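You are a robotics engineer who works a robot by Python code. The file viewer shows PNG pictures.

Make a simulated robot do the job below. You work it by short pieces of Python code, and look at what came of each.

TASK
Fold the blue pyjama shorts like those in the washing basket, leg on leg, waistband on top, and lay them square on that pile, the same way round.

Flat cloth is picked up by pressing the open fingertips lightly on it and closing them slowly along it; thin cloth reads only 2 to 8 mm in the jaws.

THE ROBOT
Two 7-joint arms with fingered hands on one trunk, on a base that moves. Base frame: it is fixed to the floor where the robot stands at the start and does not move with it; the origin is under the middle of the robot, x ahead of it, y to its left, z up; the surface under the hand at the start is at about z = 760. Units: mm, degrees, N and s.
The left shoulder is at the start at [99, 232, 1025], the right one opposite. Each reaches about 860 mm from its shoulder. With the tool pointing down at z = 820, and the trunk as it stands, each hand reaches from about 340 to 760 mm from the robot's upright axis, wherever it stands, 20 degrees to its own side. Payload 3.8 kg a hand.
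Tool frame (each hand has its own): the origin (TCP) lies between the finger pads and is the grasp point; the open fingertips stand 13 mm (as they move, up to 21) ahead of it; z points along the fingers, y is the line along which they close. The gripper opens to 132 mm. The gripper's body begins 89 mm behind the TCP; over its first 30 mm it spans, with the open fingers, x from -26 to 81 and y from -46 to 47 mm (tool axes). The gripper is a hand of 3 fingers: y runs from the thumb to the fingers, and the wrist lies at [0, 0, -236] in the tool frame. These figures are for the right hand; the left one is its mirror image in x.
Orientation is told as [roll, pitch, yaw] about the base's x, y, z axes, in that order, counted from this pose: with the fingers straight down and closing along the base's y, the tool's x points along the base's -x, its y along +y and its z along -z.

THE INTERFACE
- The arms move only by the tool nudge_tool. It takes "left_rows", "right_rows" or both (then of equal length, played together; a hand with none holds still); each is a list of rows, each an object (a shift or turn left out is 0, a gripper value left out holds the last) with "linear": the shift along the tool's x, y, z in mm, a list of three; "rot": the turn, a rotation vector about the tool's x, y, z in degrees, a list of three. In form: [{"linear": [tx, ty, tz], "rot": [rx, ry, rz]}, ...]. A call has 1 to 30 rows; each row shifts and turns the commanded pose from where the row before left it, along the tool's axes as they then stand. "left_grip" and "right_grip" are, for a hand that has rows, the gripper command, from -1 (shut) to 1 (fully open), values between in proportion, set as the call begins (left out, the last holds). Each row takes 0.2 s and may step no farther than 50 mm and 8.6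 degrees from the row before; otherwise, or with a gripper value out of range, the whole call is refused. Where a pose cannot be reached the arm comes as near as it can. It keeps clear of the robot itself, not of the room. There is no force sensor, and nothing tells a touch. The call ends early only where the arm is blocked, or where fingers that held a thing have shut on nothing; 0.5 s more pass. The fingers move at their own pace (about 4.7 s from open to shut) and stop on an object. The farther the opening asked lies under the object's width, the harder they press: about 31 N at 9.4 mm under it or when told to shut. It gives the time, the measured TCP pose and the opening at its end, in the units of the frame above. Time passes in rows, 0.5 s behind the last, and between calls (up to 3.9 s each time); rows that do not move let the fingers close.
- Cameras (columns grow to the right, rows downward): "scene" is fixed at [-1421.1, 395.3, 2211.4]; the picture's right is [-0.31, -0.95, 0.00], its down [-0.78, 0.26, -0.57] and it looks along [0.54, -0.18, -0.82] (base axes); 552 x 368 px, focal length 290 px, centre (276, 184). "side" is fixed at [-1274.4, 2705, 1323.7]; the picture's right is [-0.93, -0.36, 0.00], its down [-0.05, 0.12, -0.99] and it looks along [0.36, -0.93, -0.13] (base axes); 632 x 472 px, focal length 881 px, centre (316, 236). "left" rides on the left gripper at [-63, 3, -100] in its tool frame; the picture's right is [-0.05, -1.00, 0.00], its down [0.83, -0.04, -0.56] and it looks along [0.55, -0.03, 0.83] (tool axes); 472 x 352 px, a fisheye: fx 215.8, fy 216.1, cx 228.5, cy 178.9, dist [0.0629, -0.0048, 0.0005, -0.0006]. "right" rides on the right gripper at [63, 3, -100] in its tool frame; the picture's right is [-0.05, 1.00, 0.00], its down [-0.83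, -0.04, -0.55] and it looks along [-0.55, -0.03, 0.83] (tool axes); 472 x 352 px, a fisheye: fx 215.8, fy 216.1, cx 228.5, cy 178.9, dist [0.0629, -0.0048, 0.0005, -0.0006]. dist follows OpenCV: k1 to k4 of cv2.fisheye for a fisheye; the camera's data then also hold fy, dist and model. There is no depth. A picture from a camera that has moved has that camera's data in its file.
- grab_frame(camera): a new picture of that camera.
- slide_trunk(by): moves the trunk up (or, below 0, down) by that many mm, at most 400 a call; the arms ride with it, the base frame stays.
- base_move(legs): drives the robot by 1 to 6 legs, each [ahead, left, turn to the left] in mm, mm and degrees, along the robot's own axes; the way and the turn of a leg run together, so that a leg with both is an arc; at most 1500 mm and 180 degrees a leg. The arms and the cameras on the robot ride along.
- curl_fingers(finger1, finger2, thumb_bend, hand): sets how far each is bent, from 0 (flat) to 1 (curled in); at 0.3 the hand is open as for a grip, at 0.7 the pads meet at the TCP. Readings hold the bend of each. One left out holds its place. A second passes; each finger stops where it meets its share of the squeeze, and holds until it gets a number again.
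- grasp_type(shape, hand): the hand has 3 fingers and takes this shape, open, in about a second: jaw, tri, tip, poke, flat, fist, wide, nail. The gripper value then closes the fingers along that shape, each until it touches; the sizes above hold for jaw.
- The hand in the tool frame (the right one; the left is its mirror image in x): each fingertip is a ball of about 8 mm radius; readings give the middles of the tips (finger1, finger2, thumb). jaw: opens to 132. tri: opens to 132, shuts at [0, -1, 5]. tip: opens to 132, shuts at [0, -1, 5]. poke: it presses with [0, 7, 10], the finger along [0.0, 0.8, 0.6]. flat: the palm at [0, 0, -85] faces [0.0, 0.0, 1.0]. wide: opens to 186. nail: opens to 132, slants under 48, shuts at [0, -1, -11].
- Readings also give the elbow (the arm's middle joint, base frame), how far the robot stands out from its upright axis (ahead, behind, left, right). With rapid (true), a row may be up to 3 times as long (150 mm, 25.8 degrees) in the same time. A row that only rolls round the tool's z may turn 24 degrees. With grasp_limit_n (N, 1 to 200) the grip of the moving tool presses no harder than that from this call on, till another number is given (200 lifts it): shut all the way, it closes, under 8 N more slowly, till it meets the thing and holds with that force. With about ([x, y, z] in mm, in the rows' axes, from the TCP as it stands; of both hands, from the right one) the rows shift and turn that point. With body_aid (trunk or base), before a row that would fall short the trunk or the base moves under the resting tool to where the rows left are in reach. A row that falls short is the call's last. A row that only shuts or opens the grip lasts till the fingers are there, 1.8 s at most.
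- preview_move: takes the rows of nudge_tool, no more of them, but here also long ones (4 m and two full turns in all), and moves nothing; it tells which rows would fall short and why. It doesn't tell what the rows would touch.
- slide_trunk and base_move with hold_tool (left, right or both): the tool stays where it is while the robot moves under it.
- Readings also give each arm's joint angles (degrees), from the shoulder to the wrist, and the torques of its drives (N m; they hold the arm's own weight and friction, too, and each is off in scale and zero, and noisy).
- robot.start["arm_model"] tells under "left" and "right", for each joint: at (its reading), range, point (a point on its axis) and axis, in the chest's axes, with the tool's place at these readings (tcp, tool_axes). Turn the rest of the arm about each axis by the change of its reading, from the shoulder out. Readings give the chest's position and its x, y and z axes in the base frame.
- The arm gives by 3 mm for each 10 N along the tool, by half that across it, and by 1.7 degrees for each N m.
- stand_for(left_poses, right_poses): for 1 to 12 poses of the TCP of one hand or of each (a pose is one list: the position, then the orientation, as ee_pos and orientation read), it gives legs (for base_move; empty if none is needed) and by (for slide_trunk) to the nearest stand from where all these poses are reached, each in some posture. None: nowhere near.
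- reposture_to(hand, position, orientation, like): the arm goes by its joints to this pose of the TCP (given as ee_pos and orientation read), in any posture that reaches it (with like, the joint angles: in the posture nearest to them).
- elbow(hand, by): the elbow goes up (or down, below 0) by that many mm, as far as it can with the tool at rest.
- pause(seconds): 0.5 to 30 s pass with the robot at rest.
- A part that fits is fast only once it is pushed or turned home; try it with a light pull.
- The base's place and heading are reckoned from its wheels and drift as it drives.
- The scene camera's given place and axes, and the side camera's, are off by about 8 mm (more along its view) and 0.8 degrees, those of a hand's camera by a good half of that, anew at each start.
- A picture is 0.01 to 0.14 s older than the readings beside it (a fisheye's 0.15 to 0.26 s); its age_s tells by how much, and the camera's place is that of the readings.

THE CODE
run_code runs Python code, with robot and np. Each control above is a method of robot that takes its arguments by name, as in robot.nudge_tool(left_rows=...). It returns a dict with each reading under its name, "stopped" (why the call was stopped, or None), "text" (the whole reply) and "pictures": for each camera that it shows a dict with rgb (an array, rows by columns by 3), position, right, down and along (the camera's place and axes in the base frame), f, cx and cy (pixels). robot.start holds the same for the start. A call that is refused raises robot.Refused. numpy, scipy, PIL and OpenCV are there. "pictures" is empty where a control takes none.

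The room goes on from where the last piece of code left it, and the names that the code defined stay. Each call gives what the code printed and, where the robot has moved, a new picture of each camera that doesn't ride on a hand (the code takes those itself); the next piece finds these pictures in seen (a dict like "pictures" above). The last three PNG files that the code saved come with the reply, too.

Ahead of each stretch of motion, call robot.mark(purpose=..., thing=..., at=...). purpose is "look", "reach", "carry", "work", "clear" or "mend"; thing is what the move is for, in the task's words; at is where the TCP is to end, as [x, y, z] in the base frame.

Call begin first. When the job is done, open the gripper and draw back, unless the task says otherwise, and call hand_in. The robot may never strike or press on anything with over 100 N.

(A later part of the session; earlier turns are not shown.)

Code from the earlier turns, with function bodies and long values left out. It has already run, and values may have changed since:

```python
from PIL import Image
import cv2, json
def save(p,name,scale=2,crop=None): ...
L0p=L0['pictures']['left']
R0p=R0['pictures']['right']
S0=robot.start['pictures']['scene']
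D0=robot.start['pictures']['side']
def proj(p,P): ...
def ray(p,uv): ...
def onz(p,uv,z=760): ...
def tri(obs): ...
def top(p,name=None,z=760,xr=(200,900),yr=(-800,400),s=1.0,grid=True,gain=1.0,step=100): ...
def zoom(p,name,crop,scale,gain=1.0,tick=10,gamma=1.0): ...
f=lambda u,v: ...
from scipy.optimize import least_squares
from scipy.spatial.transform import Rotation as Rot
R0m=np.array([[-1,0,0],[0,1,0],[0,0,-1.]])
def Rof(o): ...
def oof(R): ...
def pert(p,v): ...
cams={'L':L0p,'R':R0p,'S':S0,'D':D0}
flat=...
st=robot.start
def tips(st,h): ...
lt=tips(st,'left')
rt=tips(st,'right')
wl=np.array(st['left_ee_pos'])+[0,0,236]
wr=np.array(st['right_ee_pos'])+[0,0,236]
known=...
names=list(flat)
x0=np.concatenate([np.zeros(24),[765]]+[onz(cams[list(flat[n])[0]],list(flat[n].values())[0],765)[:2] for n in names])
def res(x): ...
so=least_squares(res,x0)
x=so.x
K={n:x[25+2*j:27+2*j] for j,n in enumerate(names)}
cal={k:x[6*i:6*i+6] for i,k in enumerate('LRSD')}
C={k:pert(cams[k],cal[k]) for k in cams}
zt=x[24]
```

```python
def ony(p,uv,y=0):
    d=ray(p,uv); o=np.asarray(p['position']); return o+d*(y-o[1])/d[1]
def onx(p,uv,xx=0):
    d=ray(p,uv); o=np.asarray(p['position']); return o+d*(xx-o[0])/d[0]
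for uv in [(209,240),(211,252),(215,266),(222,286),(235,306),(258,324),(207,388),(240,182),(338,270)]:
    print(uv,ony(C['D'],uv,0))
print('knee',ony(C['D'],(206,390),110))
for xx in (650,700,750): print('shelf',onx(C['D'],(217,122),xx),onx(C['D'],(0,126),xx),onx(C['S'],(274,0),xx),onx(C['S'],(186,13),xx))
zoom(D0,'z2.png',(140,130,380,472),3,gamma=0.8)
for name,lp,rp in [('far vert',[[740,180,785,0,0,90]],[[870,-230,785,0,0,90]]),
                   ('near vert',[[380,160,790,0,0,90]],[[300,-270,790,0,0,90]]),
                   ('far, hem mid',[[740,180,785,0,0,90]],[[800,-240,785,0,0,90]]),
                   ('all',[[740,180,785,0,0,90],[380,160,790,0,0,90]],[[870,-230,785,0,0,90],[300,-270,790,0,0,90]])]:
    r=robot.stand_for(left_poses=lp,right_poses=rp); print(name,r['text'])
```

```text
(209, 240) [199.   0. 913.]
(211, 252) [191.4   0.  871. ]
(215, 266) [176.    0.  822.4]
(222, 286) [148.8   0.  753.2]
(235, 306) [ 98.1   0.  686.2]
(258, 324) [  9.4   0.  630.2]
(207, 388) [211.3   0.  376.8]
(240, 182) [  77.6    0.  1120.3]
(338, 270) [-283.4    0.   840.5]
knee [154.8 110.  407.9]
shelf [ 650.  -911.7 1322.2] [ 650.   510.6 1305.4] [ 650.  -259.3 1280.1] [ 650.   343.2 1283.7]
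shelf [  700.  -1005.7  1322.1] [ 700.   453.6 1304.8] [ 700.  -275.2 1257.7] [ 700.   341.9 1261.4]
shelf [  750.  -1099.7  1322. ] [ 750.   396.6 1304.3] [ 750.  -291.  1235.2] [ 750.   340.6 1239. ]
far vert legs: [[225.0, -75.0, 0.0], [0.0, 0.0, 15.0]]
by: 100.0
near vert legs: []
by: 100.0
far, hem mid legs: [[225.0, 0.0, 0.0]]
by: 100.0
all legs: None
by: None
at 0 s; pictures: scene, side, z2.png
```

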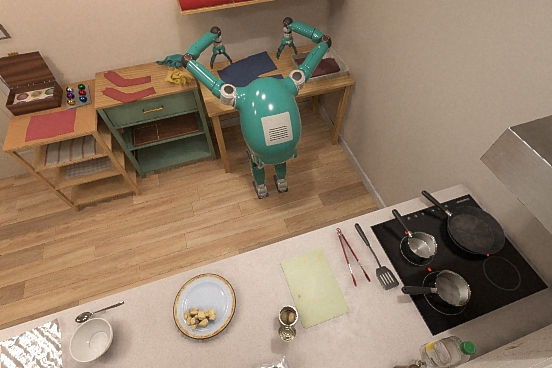

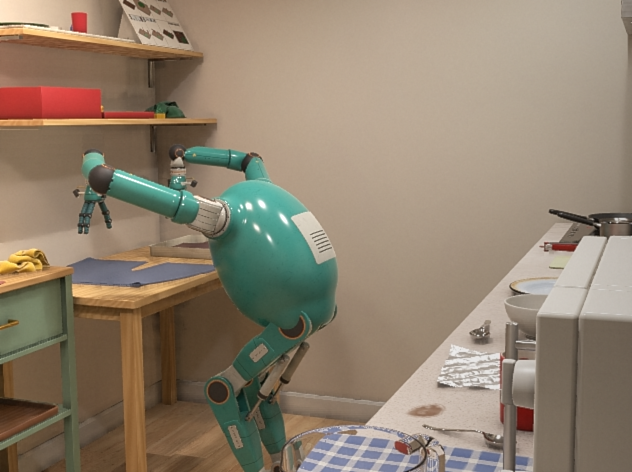

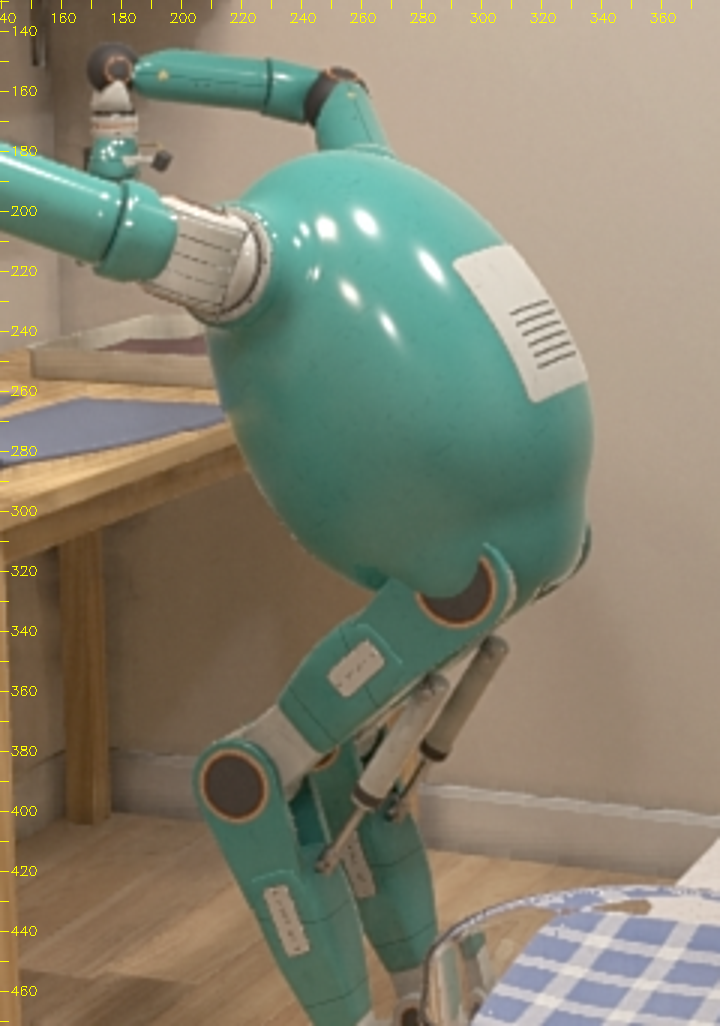

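```python
print('counter',[onz(C['S'],uv,900) for uv in [(0,328),(230,257),(462,185)]])
AM=robot.start['arm_model']
def fk(h,q):
    m=AM[h]; R=np.eye(3); t=np.zeros(3); pts=[]
    for i in range(7):
        a=np.array(m['axis'][i]); p=np.array(m['point'][i]); pts.append(R@p+t)
        Ri=Rot.from_rotvec(a*np.radians(q[i]-m['at'][i])).as_matrix()
        t=R@(p-Ri@p)+t; R=R@Ri
    return R@np.array(m['tcp'])+t, R@np.array(m['tool_axes']).T, pts
CH0=(np.array(st['chest position']),np.array(st['chest axes']).T)
def Rz(a): return Rot.from_euler('z',a,degrees=True).as_matrix()
def chest_at(bx,by,bh): return (np.array([bx,by,0])+Rz(bh)@CH0[0], Rz(bh)@CH0[1])
def ik(h,P,R,ch,q0=None,w=0.02):
    m=AM[h]; q0=np.array(m['at'] if q0 is None else q0,float); lo,hi=np.array(m['range']).T
    Pc=ch[1].T@(np.array(P)-ch[0]); Rc=ch[1].T@R
    def f(q):
        p,r,_=fk(h,q); return np.r_[p-Pc,np.degrees(Rot.from_matrix(Rc.T@r).as_rotvec())*3,(q-q0)*w]
    s=least_squares(f,np.clip(q0,lo+3.1,hi-3.1),bounds=(lo+3,hi-3))
    pts=fk(h,s.x)[2]
    return s.x,np.linalg.norm(s.fun[:6]),ch[0]+ch[1]@pts[3]
p,r,_=fk('left',st['left_joint angles']); print(CH0[0]+CH0[1]@p, oof(CH0[1]@r))
def TR(phi,yaw=0,spin=0,roll=0):
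    # tool spun about its own upright, tilted so that the fingers point along heading yaw by phi
    return Rz(yaw)@Rot.from_euler('y',-phi,degrees=True).as_matrix()@Rot.from_euler('x',roll,degrees=True).as_matrix()@Rz(spin)@R0m
print(TR(30)[:,2])
for base in [(85,-50,17),(85,-50,14),(90,-40,15)]:
    ch=chest_at(*base)
    for h,P,phi in [('left',(735,180,783),6),('right',(858,-236,783),6),('left',(735,180,830),6),('right',(858,-236,830),6)]:
        print(base,h,*ik(h,P,TR(phi,3.3),ch))
for base in [(-200,100,-3),(-250,60,0),(-280,0,0)]:
    ch=chest_at(*base)
    for h,P,phi in [('left',(390,140,800),70),('right',(310,-245,800),70)]:
        print(base,h,*ik(h,P,TR(phi,3.3),ch))
```

```text
counter [array([-896.4, 1419.8,  900. ]), array([-894.4,  455.5,  900. ]), array([-889.7, -839.2,  900. ])]
[535.9 192.  961.8] [-0.3 -0.2  0.3]
[ 0.5  0.  -0.9]
(85, -50, 17) left [125.1  28.2 -89.6  43.5 -79.7  79.  -62. ] 0.033776687115702086 [ 427.9  274.4 1040.8]
(85, -50, 17) right [119.4  66.5 -97.4  51.7 -73.2  74.9 113.2] 0.022499650591428777 [ 555.8 -341.7 1057.9]
(85, -50, 17) left [129.   28.9 -88.6  42.4 -78.2  83.3 -62.9] 0.036361864031054215 [ 426.1  271.8 1064.8]
(85, -50, 17) right [124.   67.2 -97.2  50.7 -73.1  80.  112.6] 0.02419758266578777 [ 552.9 -340.6 1078.3]
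(85, -50, 14) left [124.3  35.  -89.6  51.3 -80.5  78.3 -58. ] 0.022256229048820735 [ 435.4  293.  1045.5]
(85, -50, 14) right [119.7  60.  -96.6  45.7 -73.   76.1 111. ] 0.03077122729355071 [ 551.4 -331.6 1051.5]
(85, -50, 14) left [128.2  35.7 -88.6  50.4 -78.9  82.7 -58.9] 0.023921374716794265 [ 433.2  291.  1069.2]
(85, -50, 14) right [124.2  60.6 -96.4  44.6 -72.9  81.  110.3] 0.03321056364310948 [ 548.9 -329.8 1072.9]
(90, -40, 15) left [124.8  33.  -89.6  51.3 -80.6  78.4 -57. ] 0.022305549910045797 [ 437.6  298.2 1045.7]
(90, -40, 15) right [119.6  64.5 -97.1  50.8 -73.2  75.2 112.3] 0.02394143475642387 [ 554.  -337.4 1056.5]
(90, -40, 15) left [128.7  33.8 -88.5  50.4 -78.9  82.6 -57.8] 0.023967110912647322 [ 435.3  296.1 1069.5]
(90, -40, 15) right [124.2  65.2 -96.9  49.7 -73.1  80.2 111.6] 0.025739210071098154 [ 551.2 -336.1 1077.2]
(-200, 100, -3) left [ 125.9   41.5 -112.7  121.8 -161.    98.2   40.8] 0.0440438909978822 [ 232.7  363.8 1052.2]
(-200, 100, -3) right [ 152.4  118.7 -144.   136.8 -161.    31.5  169. ] 51.29600535234659 [-109.2 -457.9 1067.2]
(-250, 60, 0) left [ 133.4   41.8 -122.9  114.4 -161.    82.9   44.8] 0.0768308501223641 [ 163.2  341.2 1089.8]
(-250, 60, 0) right [  30.6   16.5   18.8  134.7 -161.    65.4   90.7] 0.28468945841382265 [-140.8 -265.4  688.6]
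(-280, 0, 0) left [ 145.3   38.7 -144.   112.4 -161.    69.9   60.5] 3.258685935008025 [ 119.3  259.1 1144.5]
(-280, 0, 0) right [  44.4  -12.5   31.4  130.7 -161.    69.3   58.3] 17.948669358426574 [-125.5 -157.   695.8]
at 0 s; pictures: none, as the robot has not moved
```

```python
for base in [(85,-40,10),(80,-50,13),(85,-50,15)]:
    ch=chest_at(*base)
    for h,P,phi in [('left',(735,180,783),0),('right',(858,-236,783),0),('right',(858,-236,783),5)]:
        print(base,h,phi,*ik(h,P,TR(phi,3.3),ch))
for base in [(-300,-50,0),(-350,-50,0),(-400,-50,0),(-350,0,-8),(-380,-50,10)]:
    ch=chest_at(*base)
    for phi in (50,65):
      for h,P in [('left',(390,140,800)),('right',(310,-245,800))]:
        print(base,h,phi,*ik(h,P,TR(phi,3.3),ch))
```

```text
(85, -40, 10) left 0 [123.4  36.4 -89.4  47.1 -77.3  84.2 -60.2] 0.027933582240677057 [ 456.5  286.6 1042.9]
(85, -40, 10) right 0 [118.8  39.7 -94.5  11.2 -70.6  86.4  93.8] 6.345717363629714 [ 548.2 -245.1 1019.1]
(85, -40, 10) right 5 [119.8  49.4 -95.6  31.4 -71.7  79.5 103.7] 0.0697938214613616 [ 544.8 -296.6 1037.7]
(80, -50, 13) left 0 [124.1  28.2 -89.4  34.4 -76.7  85.6 -67.4] 0.05610050685858467 [ 444.8  250.9 1035.1]
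(80, -50, 13) right 0 [118.2  42.5 -94.9  11.6 -70.   87.3  94.1] 2.884483205179291 [ 554.2 -247.1 1019.4]
(80, -50, 13) right 5 [119.4  54.6 -96.   36.8 -72.   78.6 106.7] 0.04983332461854478 [ 548.6 -311.1 1043. ]
(85, -50, 15) left 0 [124.6  24.4 -89.4  30.7 -76.5  86.  -69.2] 0.07152126921717554 [ 442.6  242.  1032.8]
(85, -50, 15) right 0 [118.4  53.1 -95.7  28.7 -70.   84.9 102. ] 0.08359121484320332 [ 563.7 -287.7 1035.8]
(85, -50, 15) right 5 [119.5  61.1 -96.7  45.4 -72.5  77.  110.5] 0.0313451460192781 [ 554.8 -329.4 1051.5]
(-300, -50, 0) left 50 [ 110.3   67.1  -85.1  106.8 -143.2   64.1   -2.7] 0.025318030482617805 [  59.8  377.8 1026.3]
(-300, -50, 0) right 50 [  88.6   74.1  -61.7  125.3 -147.8   71.4  169. ] 0.04453682807177682 [  10.4 -528.8  976.3]
(-300, -50, 0) left 65 [ 145.8   48.5 -144.   110.  -161.    58.3   52.3] 6.818237834707801 [  86.7  262.3 1151.5]
(-300, -50, 0) right 65 [  76.8   72.5  -52.6  127.9 -161.    70.   168.8] 20.73306883607458 [  -9.1 -537.5  939.7]
(-350, -50, 0) left 50 [ 111.9   62.2  -86.1   93.9 -139.6   58.    -8.4] 0.023909152301915638 [  25.8  354.5 1024.1]
(-350, -50, 0) right 50 [  99.5   72.4  -73.2  114.4 -144.7   63.1  169. ] 0.0390223618665977 [ -18.  -510.7 1002.5]
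(-350, -50, 0) left 65 [ 139.4   50.5 -136.7   98.6 -161.    51.7   43.9] 3.3001044536212905 [  43.5  276.5 1122.8]
(-350, -50, 0) right 65 [  83.5   70.3  -58.8  117.7 -161.    63.8  168.9] 16.3574032706485 [ -38.1 -522.   948.5]
(-400, -50, 0) left 50 [ 114.1   56.1  -88.3   79.1 -134.4   51.2  -15.1] 0.02208624844299725 [  -7.3  323.4 1022.8]
(-400, -50, 0) right 50 [ 110.3   68.8  -85.8  102.5 -140.6   53.9  169. ] 0.029761300716790444 [ -45.9 -485.2 1029.2]
(-400, -50, 0) left 65 [ 119.5   56.  -106.3   86.2 -161.    49.6   17.8] 0.21994168083553875 [  -6.   318.9 1040.4]
(-400, -50, 0) right 65 [  89.6   67.   -64.5  106.7 -161.    57.3  169. ] 11.780897971687988 [ -66.8 -502.6  955.7]
(-350, 0, -8) left 50 [ 111.2   68.3  -87.   100.8 -141.3   63.8   -1.2] 0.0245430301561102 [  63.1  378.1 1031.6]
(-350, 0, -8) right 50 [ 110.1   67.9  -85.2  106.8 -141.1   52.3  166.4] 0.029308402554749088 [ -56.7 -477.2 1027.2]
(-350, 0, -8) left 65 [ 136.3   58.5 -132.4  105.3 -161.    60.7   41.3] 0.33406249374356506 [  77.2  313.1 1112.8]
(-350, 0, -8) right 65 [  73.4   58.2  -42.4  110.2 -161.    57.8  149.1] 10.030316441135048 [-101.9 -481.2  879.5]
(-380, -50, 10) left 50 [ 118.    41.6  -90.    71.  -131.8   49.1  -18.3] 0.020166656599139278 [ -18.4  311.4 1019.7]
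(-380, -50, 10) right 50 [  87.5   84.8  -63.4  116.6 -144.    61.   169. ] 0.05759017929548229 [ -24.5 -505.6 1008.7]
(-380, -50, 10) left 65 [ 113.6   43.3  -92.2   79.  -161.    49.9    4.8] 0.059624313169613606 [-25.1 326.4 997.3]
(-380, -50, 10) right 65 [  59.6   75.9  -33.3  119.2 -161.    63.   162.9] 14.821565330218977 [ -54.1 -516.5  923.4]
at 0 s; pictures: none, as the robot has not moved
```

```python
def vline(obs):
    A=[];b=[]
    for p,uv in obs:
        d=ray(p,uv); n=np.array([-d[1],d[0]]); n/=np.linalg.norm(n); A.append(n); b.append(n@np.asarray(p['position'])[:2])
    return np.linalg.lstsq(np.array(A),np.array(b),rcond=None)[0]
print(vline([(C['S'],(327,20)),(C['D'],(159.5,215))]),vline([(C['S'],(326.3,30)),(C['D'],(159.8,235))]))
print('floor corner',onz(C['S'],(319,106),0),onz(C['S'],(319,105),80), onz(C['D'],(178,403),0))
zoom(D0,'z2.png',(100,0,300,260),4,gamma=0.8)
base=(88,-50,14); ch=chest_at(*base)
for h,P,R in [('left',(735,180,790),TR(0,0,93.3)),('right',(853,-236,790),TR(3,28,0)),('right',(853,-236,790),TR(0,28,0))]:
    print(h,*ik(h,P,R,ch))
for base in [(-150,-50,14),(-150,-20,0),(-180,-20,0),(-150,40,-5)]:
    ch=chest_at(*base)
    for h,P,R in [('left',(420,160,800),TR(40,3.3,90)),('right',(330,-240,800),TR(40,68,90)),('right',(330,-240,800),TR(40,45,110))]:
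        q0=np.array(AM[h]['at']); q0[6]=60 if h=='left' else 0
        print(base,h,*ik(h,P,R,ch,q0))
```

```text
[ 905.5 -820.2] [ 911.5 -830.1]
floor corner [ 887.2 -859.     0. ] [ 818.6 -819.9   80. ] [ 812.7 -810.7    0. ]
left [125.9  28.8 -92.7  37.5 -73.4  84.7  23.9] 0.02453048762564298 [ 446.8  258.  1045.1]
right [119.5  58.9 -94.6  42.1 -71.6  80.7  83.8] 0.04424665102258645 [ 555.9 -325.9 1049.8]
right [119.4  54.2 -94.9  33.3 -71.1  85.   79.9] 0.07048798518209685 [ 561.4 -300.9 1042.8]
(-150, -50, 14) left [ 116.8   58.3  -85.6  115.3 -130.6   69.6   83.8] 0.020164093999866156 [ 135.3  412.5 1040.9]
(-150, -50, 14) right [ 138.8  126.6 -124.   132.9  -71.    37.9  -34.6] 0.0204639676279931 [  56.  -568.2 1066.1]
(-150, -50, 14) right [ 167.   140.3 -143.9  141.  -104.8   52.   -13.6] 8.217567139212587 [  25.7 -569.2  978.6]
(-150, -20, 0) left [ 113.9   73.7  -86.1  127.9 -132.6   75.3   93.7] 0.023210695701244545 [ 188.6  430.8 1051.6]
(-150, -20, 0) right [ 119.7  102.6 -102.5  123.   -58.9   33.9  -42.3] 0.024750633560217363 [  53.7 -552.5 1089.8]
(-150, -20, 0) right [ 122.3  105.2 -105.4  135.5 -104.3   29.2   -0.9] 0.02813203273600439 [  39.8 -556.3 1092.4]
(-180, -20, 0) left [ 114.6   71.9  -86.6  121.5 -131.3   72.1   90.1] 0.022154848365710755 [ 165.4  423.2 1051.3]
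(-180, -20, 0) right [116.   98.5 -97.6 116.7 -56.2  35.9 -44.6] 0.024873393072459456 [  45.5 -545.5 1083.6]
(-180, -20, 0) right [ 120.9  101.2 -103.   129.5  -99.3   29.    -5.2] 0.024193678143394258 [  31.3 -549.6 1090.5]
(-150, 40, -5) left [ 115.3   69.7  -86.7  129.1 -132.2   82.   101.3] 0.022617139280615893 [ 240.   440.8 1050.7]
(-150, 40, -5) right [115.4  99.8 -97.7 113.8 -48.8  40.5 -57. ] 0.02766633708068967 [  21.5 -505.4 1083.9]
(-150, 40, -5) right [ 122.5  104.3 -105.8  127.2  -83.9   28.   -26.1] 0.019485962098963767 [  -2.6 -509.8 1092.2]
at 0 s; pictures: z2.png
```

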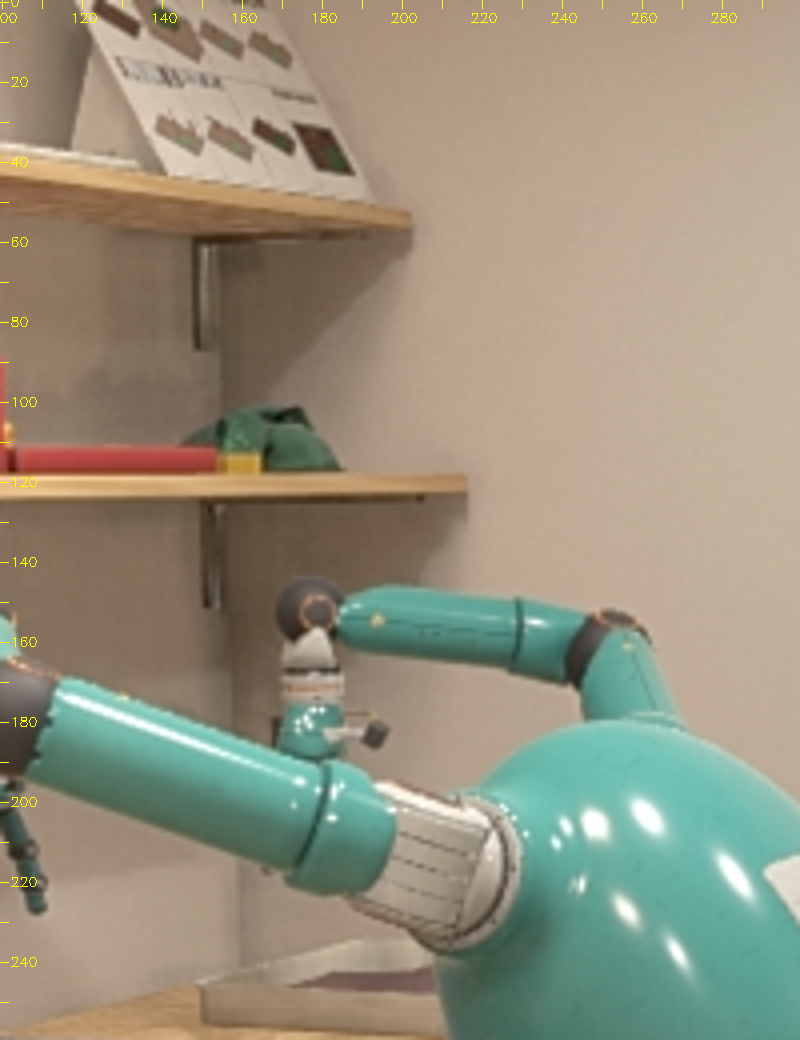

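```python
from scipy.spatial.transform import Slerp
from scipy.interpolate import CubicSpline, PchipInterpolator
ST=dict(robot.start); CMD={}
def upd(r,show=True):
    global ST
    for k,v in r.items():
        if k not in('pictures','text'): ST[k]=v
    if show:
        print('t',r.get('t'),'stopped',r.get('stopped'))
        for h in('left','right'):
            print(' ',h,ST[h+'_ee_pos'],ST[h+'_orientation'],'w',ST[h+'_grip_width'],'q',ST[h+'_joint angles'],'tq',ST[h+'_joint torques'])
        print('  base',ST['robot x, y, heading'],'chest',ST['chest position'])
    return r
def pose(h): return np.array(ST[h+'_ee_pos'],float),Rof(ST[h+'_orientation'])
def sync():
    for h in('left','right'): CMD[h]=pose(h)
def rows_of(h,poses,start=None):
    p,R=start or CMD[h]; rows=[]
    for P,Q in poses:
        rows.append({'linear':[float(v) for v in R.T@(np.array(P)-p)],'rot':[float(v) for v in np.degrees(Rot.from_matrix(R.T@Q).as_rotvec())]}); p,R=np.array(P,float),Q
    return rows
def ease(n,a=True,b=True):
    t=np.arange(1,n+1)/n
    if a and b: return 0.35*t+0.65*(t*t*(3-2*t))
    if a: return 0.45*t+0.55*(1.5*t*t-0.5*t**3)
    if b: u=1-t; return 1-(0.45*u+0.55*(1.5*u*u-0.5*u**3))
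    return t
def path(h,wps,n,ts=None,start=None,e=(True,True)):
    p,R=start or CMD[h]; Ps=np.array([p]+[w[0] for w in wps],float); Rs=Rot.from_matrix([R]+[w[1] for w in wps])
    ts=np.linspace(0,1,len(Ps)) if ts is None else np.array([0]+list(ts),float)
    t=np.clip(ease(n,*e),0,1); f=PchipInterpolator(ts,Ps); s=Slerp(ts,Rs)
    return [(f(u),s(u).as_matrix()) for u in t]
def gv(w): return float(np.clip(w/66-1,-1,1))
def go(L=None,R=None,lw=None,rw=None,preview=False,show=True,**kw):
    a=dict(kw)
    if L is not None: a['left_rows']=rows_of('left',L)
    if R is not None: a['right_rows']=rows_of('right',R)
    if preview:
        for k in a:
            if k.endswith('rows'): print(k,'max',max(np.linalg.norm(r['linear']) for r in a[k]).round(1),max(np.linalg.norm(r['rot']) for r in a[k]).round(1))
        r=robot.preview_move(**a); print(r['text']); return r
    if lw is not None: a['left_grip']=gv(lw)
    if rw is not None: a['right_grip']=gv(rw)
    r=robot.nudge_tool(**a); upd(r,show)
    if L is not None: CMD['left']=(np.array(L[-1][0],float),L[-1][1])
    if R is not None: CMD['right']=(np.array(R[-1][0],float),R[-1][1])
    if r['stopped']: print(r['text']); sync()
    return r
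def grab(h): return robot.grab_frame(camera=h)['pictures'][h]
robot.mark(purpose='reach',thing='blue pyjama shorts (far leg)',at=[848,-235,785])
r=upd(robot.base_move(legs=[[81,-60,14]])); print(r['text']); sync()
L1=grab('left'); R1=grab('right')
top(L1,'tl.png',z=768,xr=(200,950)); top(R1,'tr.png',z=768,xr=(200,950));
```

```text
t 1.6 stopped None
  left [562.6, 263.1, 961.2] [-0.3, -0.2, 13.9] w 131.9 q [138.4, 70.4, -83.5, 93.0, -68.4, 97.8, -35.9] tq [15.15, 0.99, 6.87, -1.99, 0.05, 0.12, 0.04]
  right [638.8, -230.3, 960.3] [0.1, 0.3, 13.4] w 131.9 q [144.3, 89.1, -93.0, 101.9, -66.9, 97.8, 133.3] tq [9.49, -1.47, 4.99, -1.96, -0.15, -0.11, -0.04]
  base [87.2, -45.2, 13.3] chest [138.8, -37.6, 1013.9]
t: 1.6
left_ee_pos: [562.6, 263.1, 961.2]
left_orientation: [-0.3, -0.2, 13.9]
left_grip_width: 131.9
left_shape: jaw
left_bend: [0.3, 0.3, 0.3]
left_fingertips: [[-11.2, 74.6, 4.9], [13.3, 74.0, 5.2], [0.3, -75.0, 3.7]]
left_joint angles: [138.4, 70.4, -83.5, 93.0, -68.4, 97.8, -35.9]
left_joint torques: [15.15, 0.99, 6.87, -1.99, 0.05, 0.12, 0.04]
left_elbow: [320.0, 432.1, 1145.0]
right_ee_pos: [638.8, -230.3, 960.3]
right_orientation: [0.1, 0.3, 13.4]
right_grip_width: 131.9
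right_shape: jaw
right_bend: [0.3, 0.3, 0.3]
right_fingertips: [[11.5, 72.8, 4.8], [-11.8, 73.6, 5.2], [-0.6, -75.5, 4.2]]
right_joint angles: [144.3, 89.1, -93.0, 101.9, -66.9, 97.8, 133.3]
right_joint torques: [9.49, -1.47, 4.99, -1.96, -0.15, -0.11, -0.04]
right_elbow: [455.8, -460.1, 1146.1]
trunk travel left (down, up): [-313.0, 168.0]
robot x, y, heading: [87.2, -45.2, 13.3]
stands out: [620.0, 290.0, 480.0, 560.0]
chest position: [138.8, -37.6, 1013.9]
chest axes: [[0.8265, 0.2006, -0.526], [-0.2358, 0.9718, 0.0001], [0.5112, 0.124, 0.8505]]
at 2 s; pictures: scene, side, tl.png, tr.png
```

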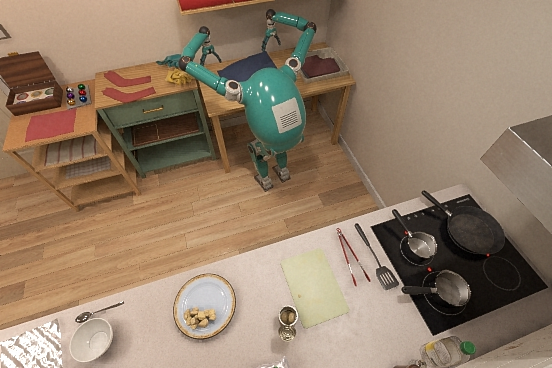

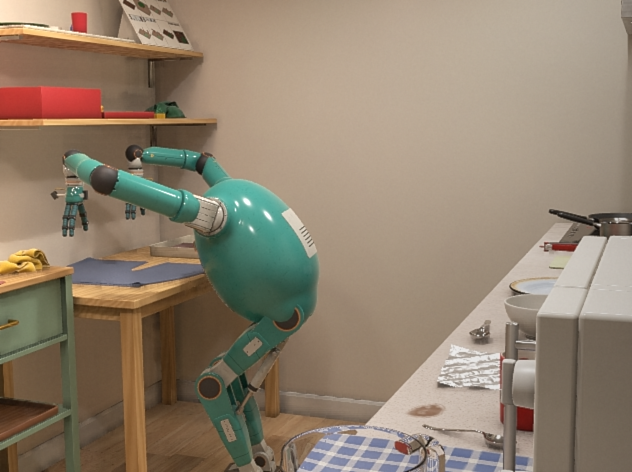

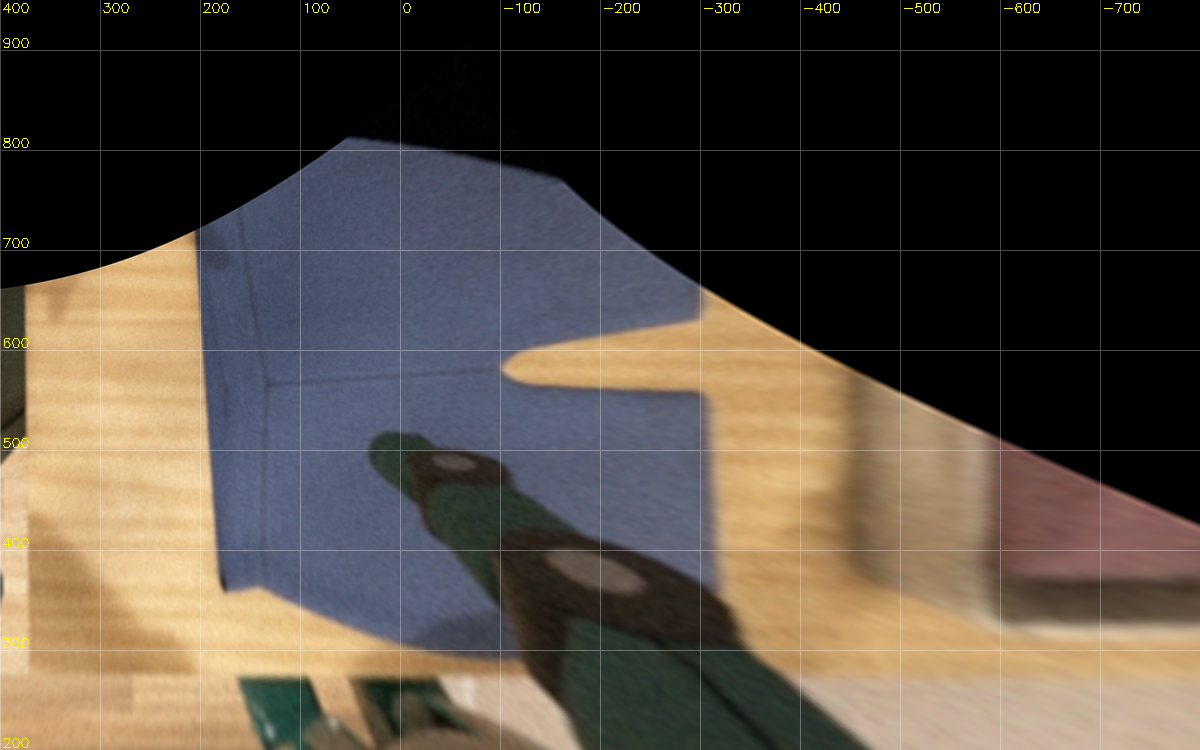

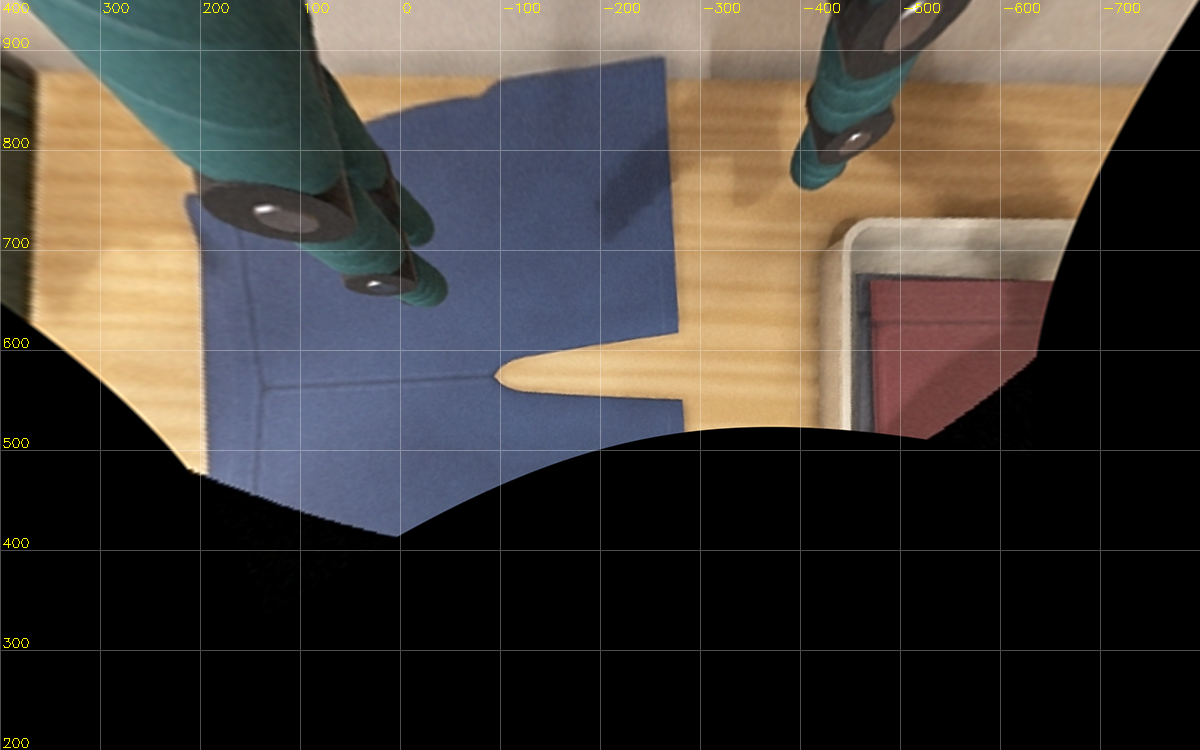

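```python
RL=TR(0,0,93.3); RR=TR(4,26,0)
Lp=path('left',[((732,183,828),RL)],14); Rp=path('right',[((843,-234,828),RR)],14)
r=go(Lp,Rp,preview=True)
```

```text
left_rows max 21.6 7.5
right_rows max 22.9 1.3
every row is in reach
left fingertips at the last pose, as now bent (base frame): [[657.0, 191.0, 823.0], [658.0, 167.0, 823.0], [806.0, 187.0, 824.0]]
right fingertips at the last pose, as now bent (base frame): [[800.0, -173.0, 823.0], [822.0, -162.0, 824.0], [876.0, -301.0, 824.0]]
at 2 s; pictures: scene, side
```

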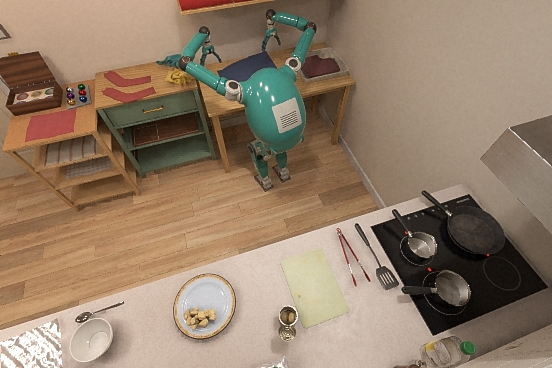

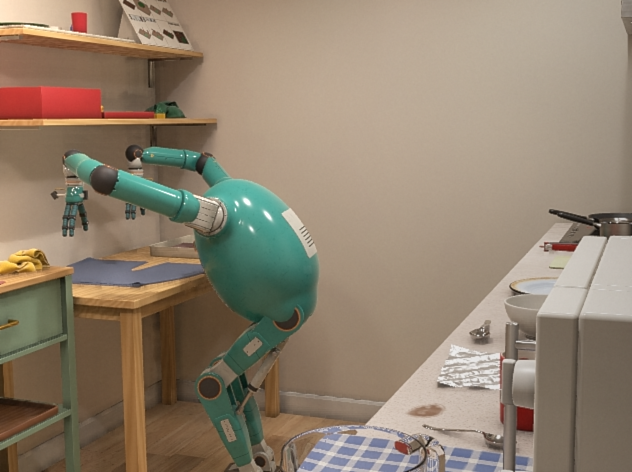

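```python
robot.mark(purpose='reach',thing='blue pyjama shorts (far leg corners)',at=[843,-234,785])
r=go(Lp,Rp,lw=46,rw=46)
print(ST['left_fingertips'],ST['right_fingertips'],ST['left_bend'],ST['right_bend'])
L2=grab('left'); R2=grab('right'); ST2=dict(ST)
save(L2,'l.png',2.5); save(R2,'r.png',2.5)
a=top(L2,None,z=768,xr=(600,950),yr=(0,300),s=2,step=50); b=top(R2,None,z=768,xr=(600,950),yr=(-380,-80),s=2,step=50)
Image.fromarray(np.hstack([a,b])).save('t.png')
```

```text
t 4.8 stopped None
  left [731.3, 183.4, 828.1] [0.4, 0.1, 93.4] w 46.1 q [128.9, 30.9, -91.8, 38.5, -72.7, 88.4, 24.1] tq [21.3, 4.71, 4.35, -1.5, -0.02, 0.04, 0.08]
  right [843.0, -233.3, 828.6] [0.2, -4.1, 25.8] w 47.3 q [123.5, 62.4, -94.5, 48.4, -72.2, 82.5, 89.4] tq [15.97, 3.61, 3.25, -1.37, -0.27, -0.26, 0.02]
  base [87.5, -45.4, 13.4] chest [138.7, -37.7, 1014.0]
[[-11.9, 31.3, 5.2], [12.1, 31.5, 4.9], [0.4, -32.1, 3.9]] [[12.0, 30.4, 4.6], [-12.5, 30.0, 4.6], [0.1, -32.2, 4.7]] [0.56, 0.56, 0.56] [0.56, 0.56, 0.56]
at 5 s; pictures: scene, side, l.png, r.png, t.png
```

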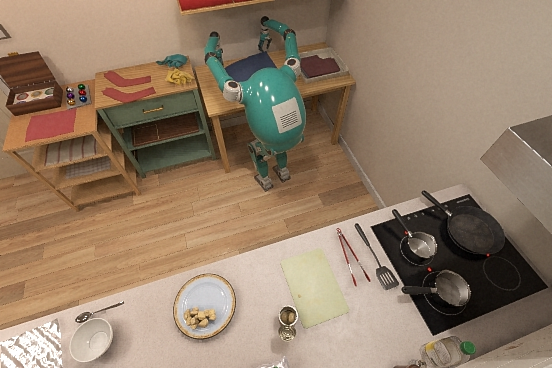

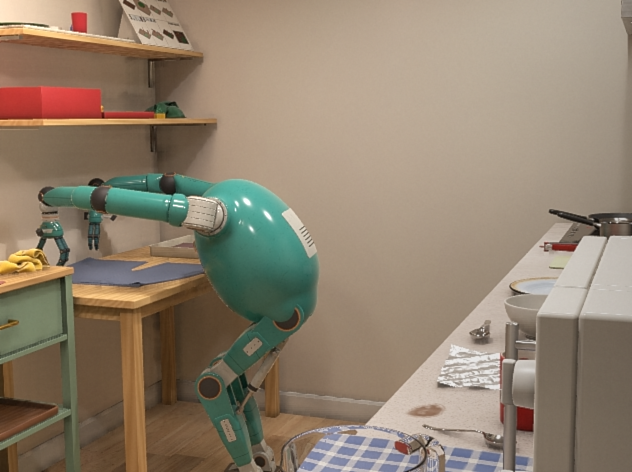

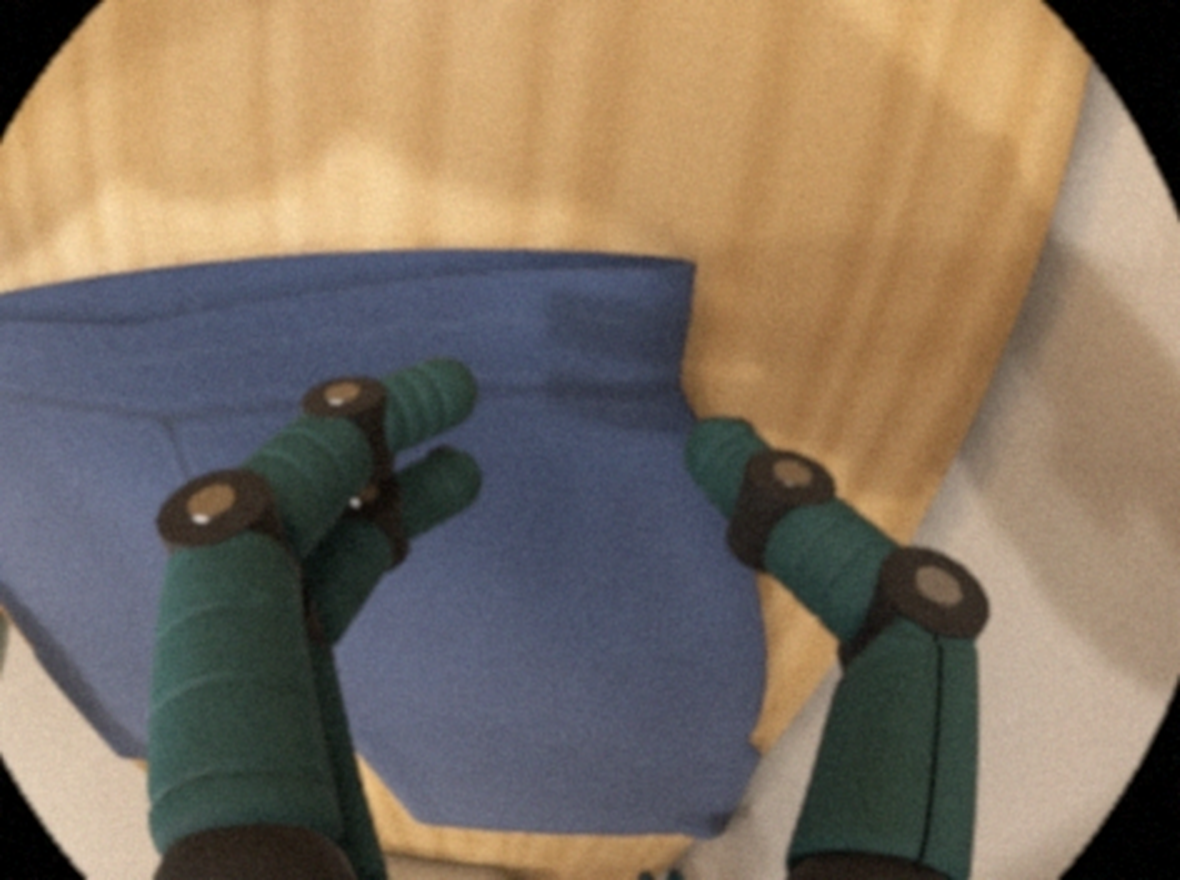

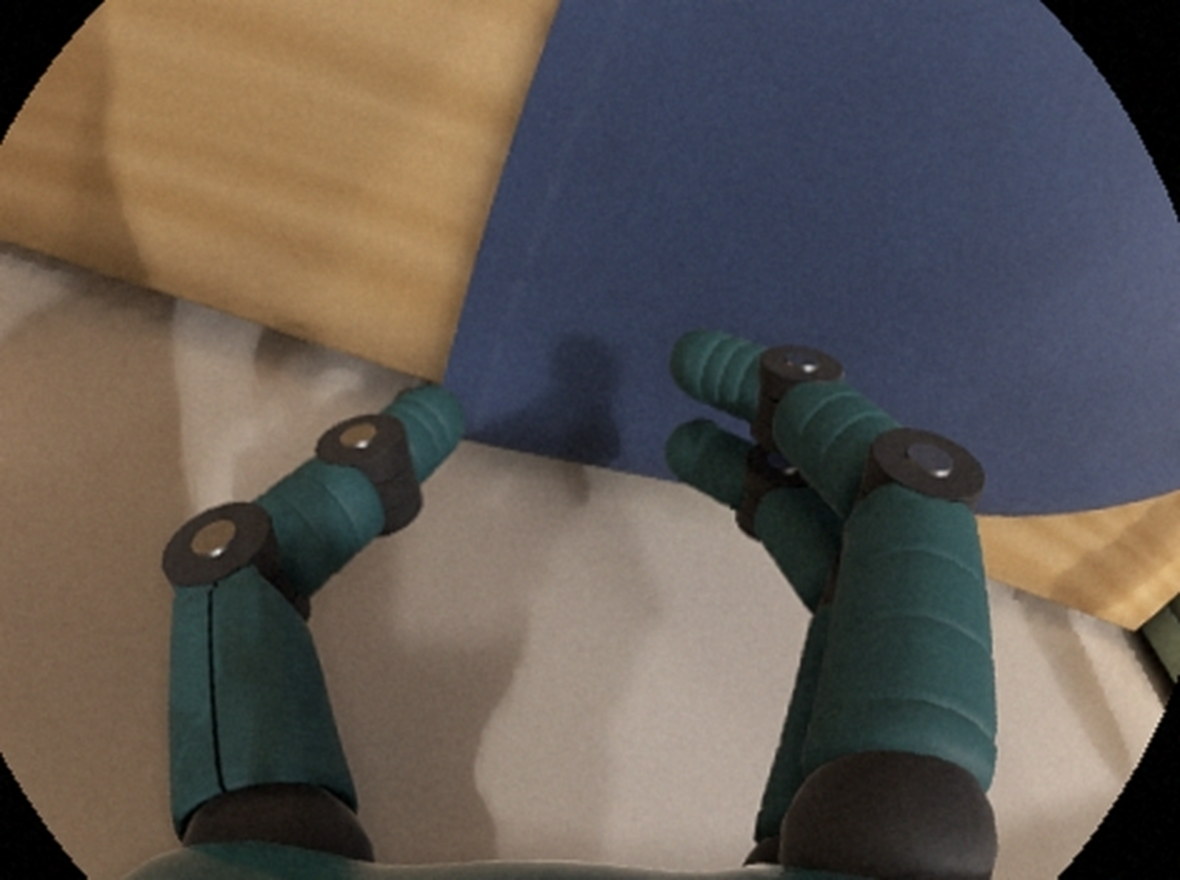

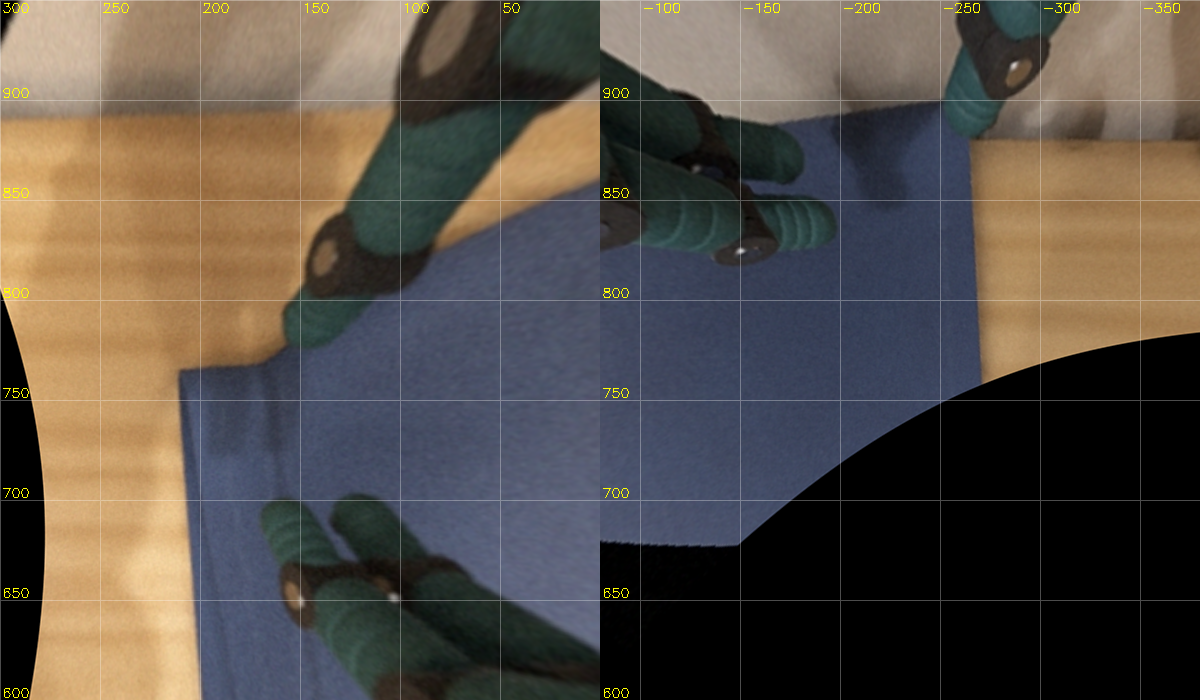

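```python
def toolpose_of(p,h):
    # nominal tool pose from the told camera pose
    A=np.array([p['right'],p['down'],p['along']]).T
    R=A@MOUNT[h][1].T; return np.asarray(p['position'])-R@MOUNT[h][0],R
MOUNT={}
for h,p in(('left',L0p),('right',R0p)):
    P=np.array(st[h+'_ee_pos']); R=Rof(st[h+'_orientation'])
    MOUNT[h]=(R.T@(p['position']-P),R.T@np.array([p['right'],p['down'],p['along']]).T)
print(MOUNT)
def fix(p,h,v=None):
    v=HC[h] if v is None else v
    A=np.array([p['right'],p['down'],p['along']]).T
    q=dict(p); q['position']=np.asarray(p['position'])+A@v[:3]
    B=A@Rot.from_rotvec(np.radians(v[3:6])).as_matrix()
    q['right'],q['down'],q['along']=B.T
    if len(v)>6: q['f']=p['f']*(1+v[6]/100); q['fy']=p['fy']*(1+v[6]/100)
    return q
tv=lambda p,x,y,z=768: proj(p,[x,y,z])
V={'L0':(L0p,'left',0),'R0':(R0p,'right',0),'L1':(L1,'left',1),'R1':(R1,'right',1),'L2':(L2,'left',1),'R2':(R2,'right',1)}
OB={'crotch':{'L0':(408.7,95.5),'L1':tv(L1,581,-101),'R1':tv(R1,574,-94)},
'T':{'L0':(272,79.3),'R0':(449,142.5),'L1':tv(L1,567,131),'R1':tv(R1,562,137),'L2':f(165,416)},
'nih':{'L0':(465,126),'R0':(246.3,134.7),'L1':tv(L1,557,-306),'R1':tv(R1,551,-282)},
'fih':{'R0':(249.3,173.7),'L1':tv(L1,631,-300),'R1':tv(R1,618,-278),'L2':f(415,821)},
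'foh':{'R0':(254.7,270.5),'R1':tv(R1,893,-264)},
'fw':{'L2':f(696,262),'R0':(437,211.5),'R1':tv(R1,756,214)},
'hx':{'R1':tv(R1,872,-266),'R2':f(444,384),'R0':(254,265)},
'noh':{'L0':(417.5,229.3),'L2':f(120,755)}}
EDG=[('far','L2',f(1090,68)),('far','L2',f(1020,320)),('far','L2',f(945,475)),('far','R2',f(0,243)),('far','R2',f(200,302)),('far','R2',f(420,377)),('far','R1',tv(R1,872,-350)),('far','R1',tv(R1,877,350)),('far','R0',(230,265)),
('near','L0',(220,234.5)),('near','L1',tv(L1,273,150)),('near','L1',tv(L1,272,-500))]
TIP=[('L2',ST2['left_fingertips'],[(447,389),(452,478),(718,452)]),('R2',ST2['right_fingertips'],[(700,360),(695,450),(433,418)]),
('L0',st['left_fingertips'],[(260,385),(283,467),(887,460)]),('R0',st['right_fingertips'],[(880,357),(858,440),(268,428)])]
nm=list(OB)
def view(x,k):
    p,h,b=V[k]; q=fix(p,h,x[0:7] if h=='left' else x[7:14])
    i=list(V).index(k); q['position']=q['position']+x[21+3*i:24+3*i]
    if b==0:
        Rm=Rz(x[16]); q['position']=Rm@q['position']+[x[14],x[15],0]
        for a in('right','down','along'): q[a]=Rm@q[a]
    return q
def res2(x):
    r=list(x[0:3]/3)+list(x[3:6]/.5)+[x[6]/.3]+list(x[7:10]/3)+list(x[10:13]/.5)+[x[13]/.3]+list(x[14:17]/[3,3,.3])+list(x[21:39]/1.5)
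    cs={k:view(x,k) for k in V}
    for j,n in enumerate(nm):
        P=np.r_[x[39+2*j:41+2*j],x[17]]
        for k,uv in OB[n].items(): r+=list((proj(cs[k],P)-uv)/0.8)
    for e,k,uv in EDG:
        P=onz(cs[k],uv,x[17]-3); r.append((P[0]-(x[18] if e=='far' else x[19])-x[20]*P[1]/57.3)/2)
    for k,T,uvs in TIP:
        p,h,b=V[k]; P,R=toolpose_of(p,h); q=fix(p,h,x[0:7] if h=='left' else x[7:14])
        for t,uv in zip(T,uvs): r+=list((proj(q,P+R@np.array(t))-f(*uv))/2.0)
    return np.array(r)
x0=np.r_[np.zeros(17),768,878,272,0,np.zeros(18),np.concatenate([onz(V[list(OB[n])[0]][0],list(OB[n].values())[0],768)[:2] for n in nm])]
so=least_squares(res2,x0,loss='soft_l1'); x=so.x
np.set_printoptions(precision=2)
print(x[:7],x[7:14],x[14:21],x[21:39].reshape(6,3),so.cost,np.sqrt(np.diag(np.linalg.inv(so.jac.T@so.jac)))[17])
K={n:x[39+2*j:41+2*j] for j,n in enumerate(nm)}; print(K); print(so.fun[35:].round(1))
HC={'left':x[0:7].copy(),'right':x[7:14].copy()}; zt=x[17]
a=top(fix(L2,'left'),None,z=zt,xr=(600,950),yr=(0,300),s=2,step=50); b=top(fix(R2,'right'),None,z=zt,xr=(600,950),yr=(-380,-80),s=2,step=50)
Image.fromarray(np.hstack([a,b])).save('t.png')
```

```text
{'left': (array([ -62.8,    3.4, -100.1]), array([[-0.1,  0.8,  0.6],
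       [-1. , -0. , -0. ],
       [ 0. , -0.6,  0.8]])), 'right': (array([  63.7,    3.7, -100.5]), array([[-0.1, -0.8, -0.6],
       [ 1. , -0. , -0. ],
       [ 0. , -0.6,  0.8]]))}
[-1.08 -3.75  2.6   0.28 -0.76  0.24  0.04] [ 1.36  2.35  0.23 -0.51 -0.32 -0.39  0.16] [  0.89  -0.01  -0.01 765.52 888.24 273.16  -0.08] [[-0.59 -0.32  0.19]
 [ 0.89  0.32  0.16]
 [-0.32  0.88  0.18]
 [ 1.11  0.88  0.65]
 [-0.6  -0.35 -1.29]
 [-0.24 -1.91 -0.14]] 21.251817974887437 2.1095491887630744
{'crotch': array([579.86, -90.82]), 'T': array([566.97, 139.69]), 'nih': array([ 556.95, -282.14]), 'fih': array([ 625.61, -278.17]), 'foh': array([ 908.32, -262.88]), 'fw': array([760.65, 213.08]), 'hx': array([ 886.08, -264.2 ]), 'noh': array([ 274.87, -314.06])}
[ 0.4  0.4  1.1  0.2  0.8  0.3 -0.3  0.   0.4 -0.  -1.1  0.2  0.4 -0.1  0.9  1.2 -0.3  0.9  0.2  0.1  0.3 -1.5 -0.2 -0.1  0.1  0.2 -0.6 -0.1 -0.4  0.5 -2.
 -0.5 -0.2 -0.9  0.1  0.5  0.  -0.4 -2.7 -0.1 -1.2 -1.2  0.6  0.4 -0.3 -0.2  0.3 -0.2  0.8 -0.2 -0.6 -0.5 -0.5  0.9  0.1  0.6 -0.5 -0.   0.3 -0.1 -0.7 -0.5
  0.6 -0.  -1.3 -0.5 -0.7 -0.   1.5 -0.5  0.8 -0.5 -0.1  0.2 -0.6 -0.5  0.3  0.3  1.   1.1  0.3 -0.7 -0.5  0.3  0.2  0.2  0.5 -0.1]
at 5 s; pictures: t.png
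```

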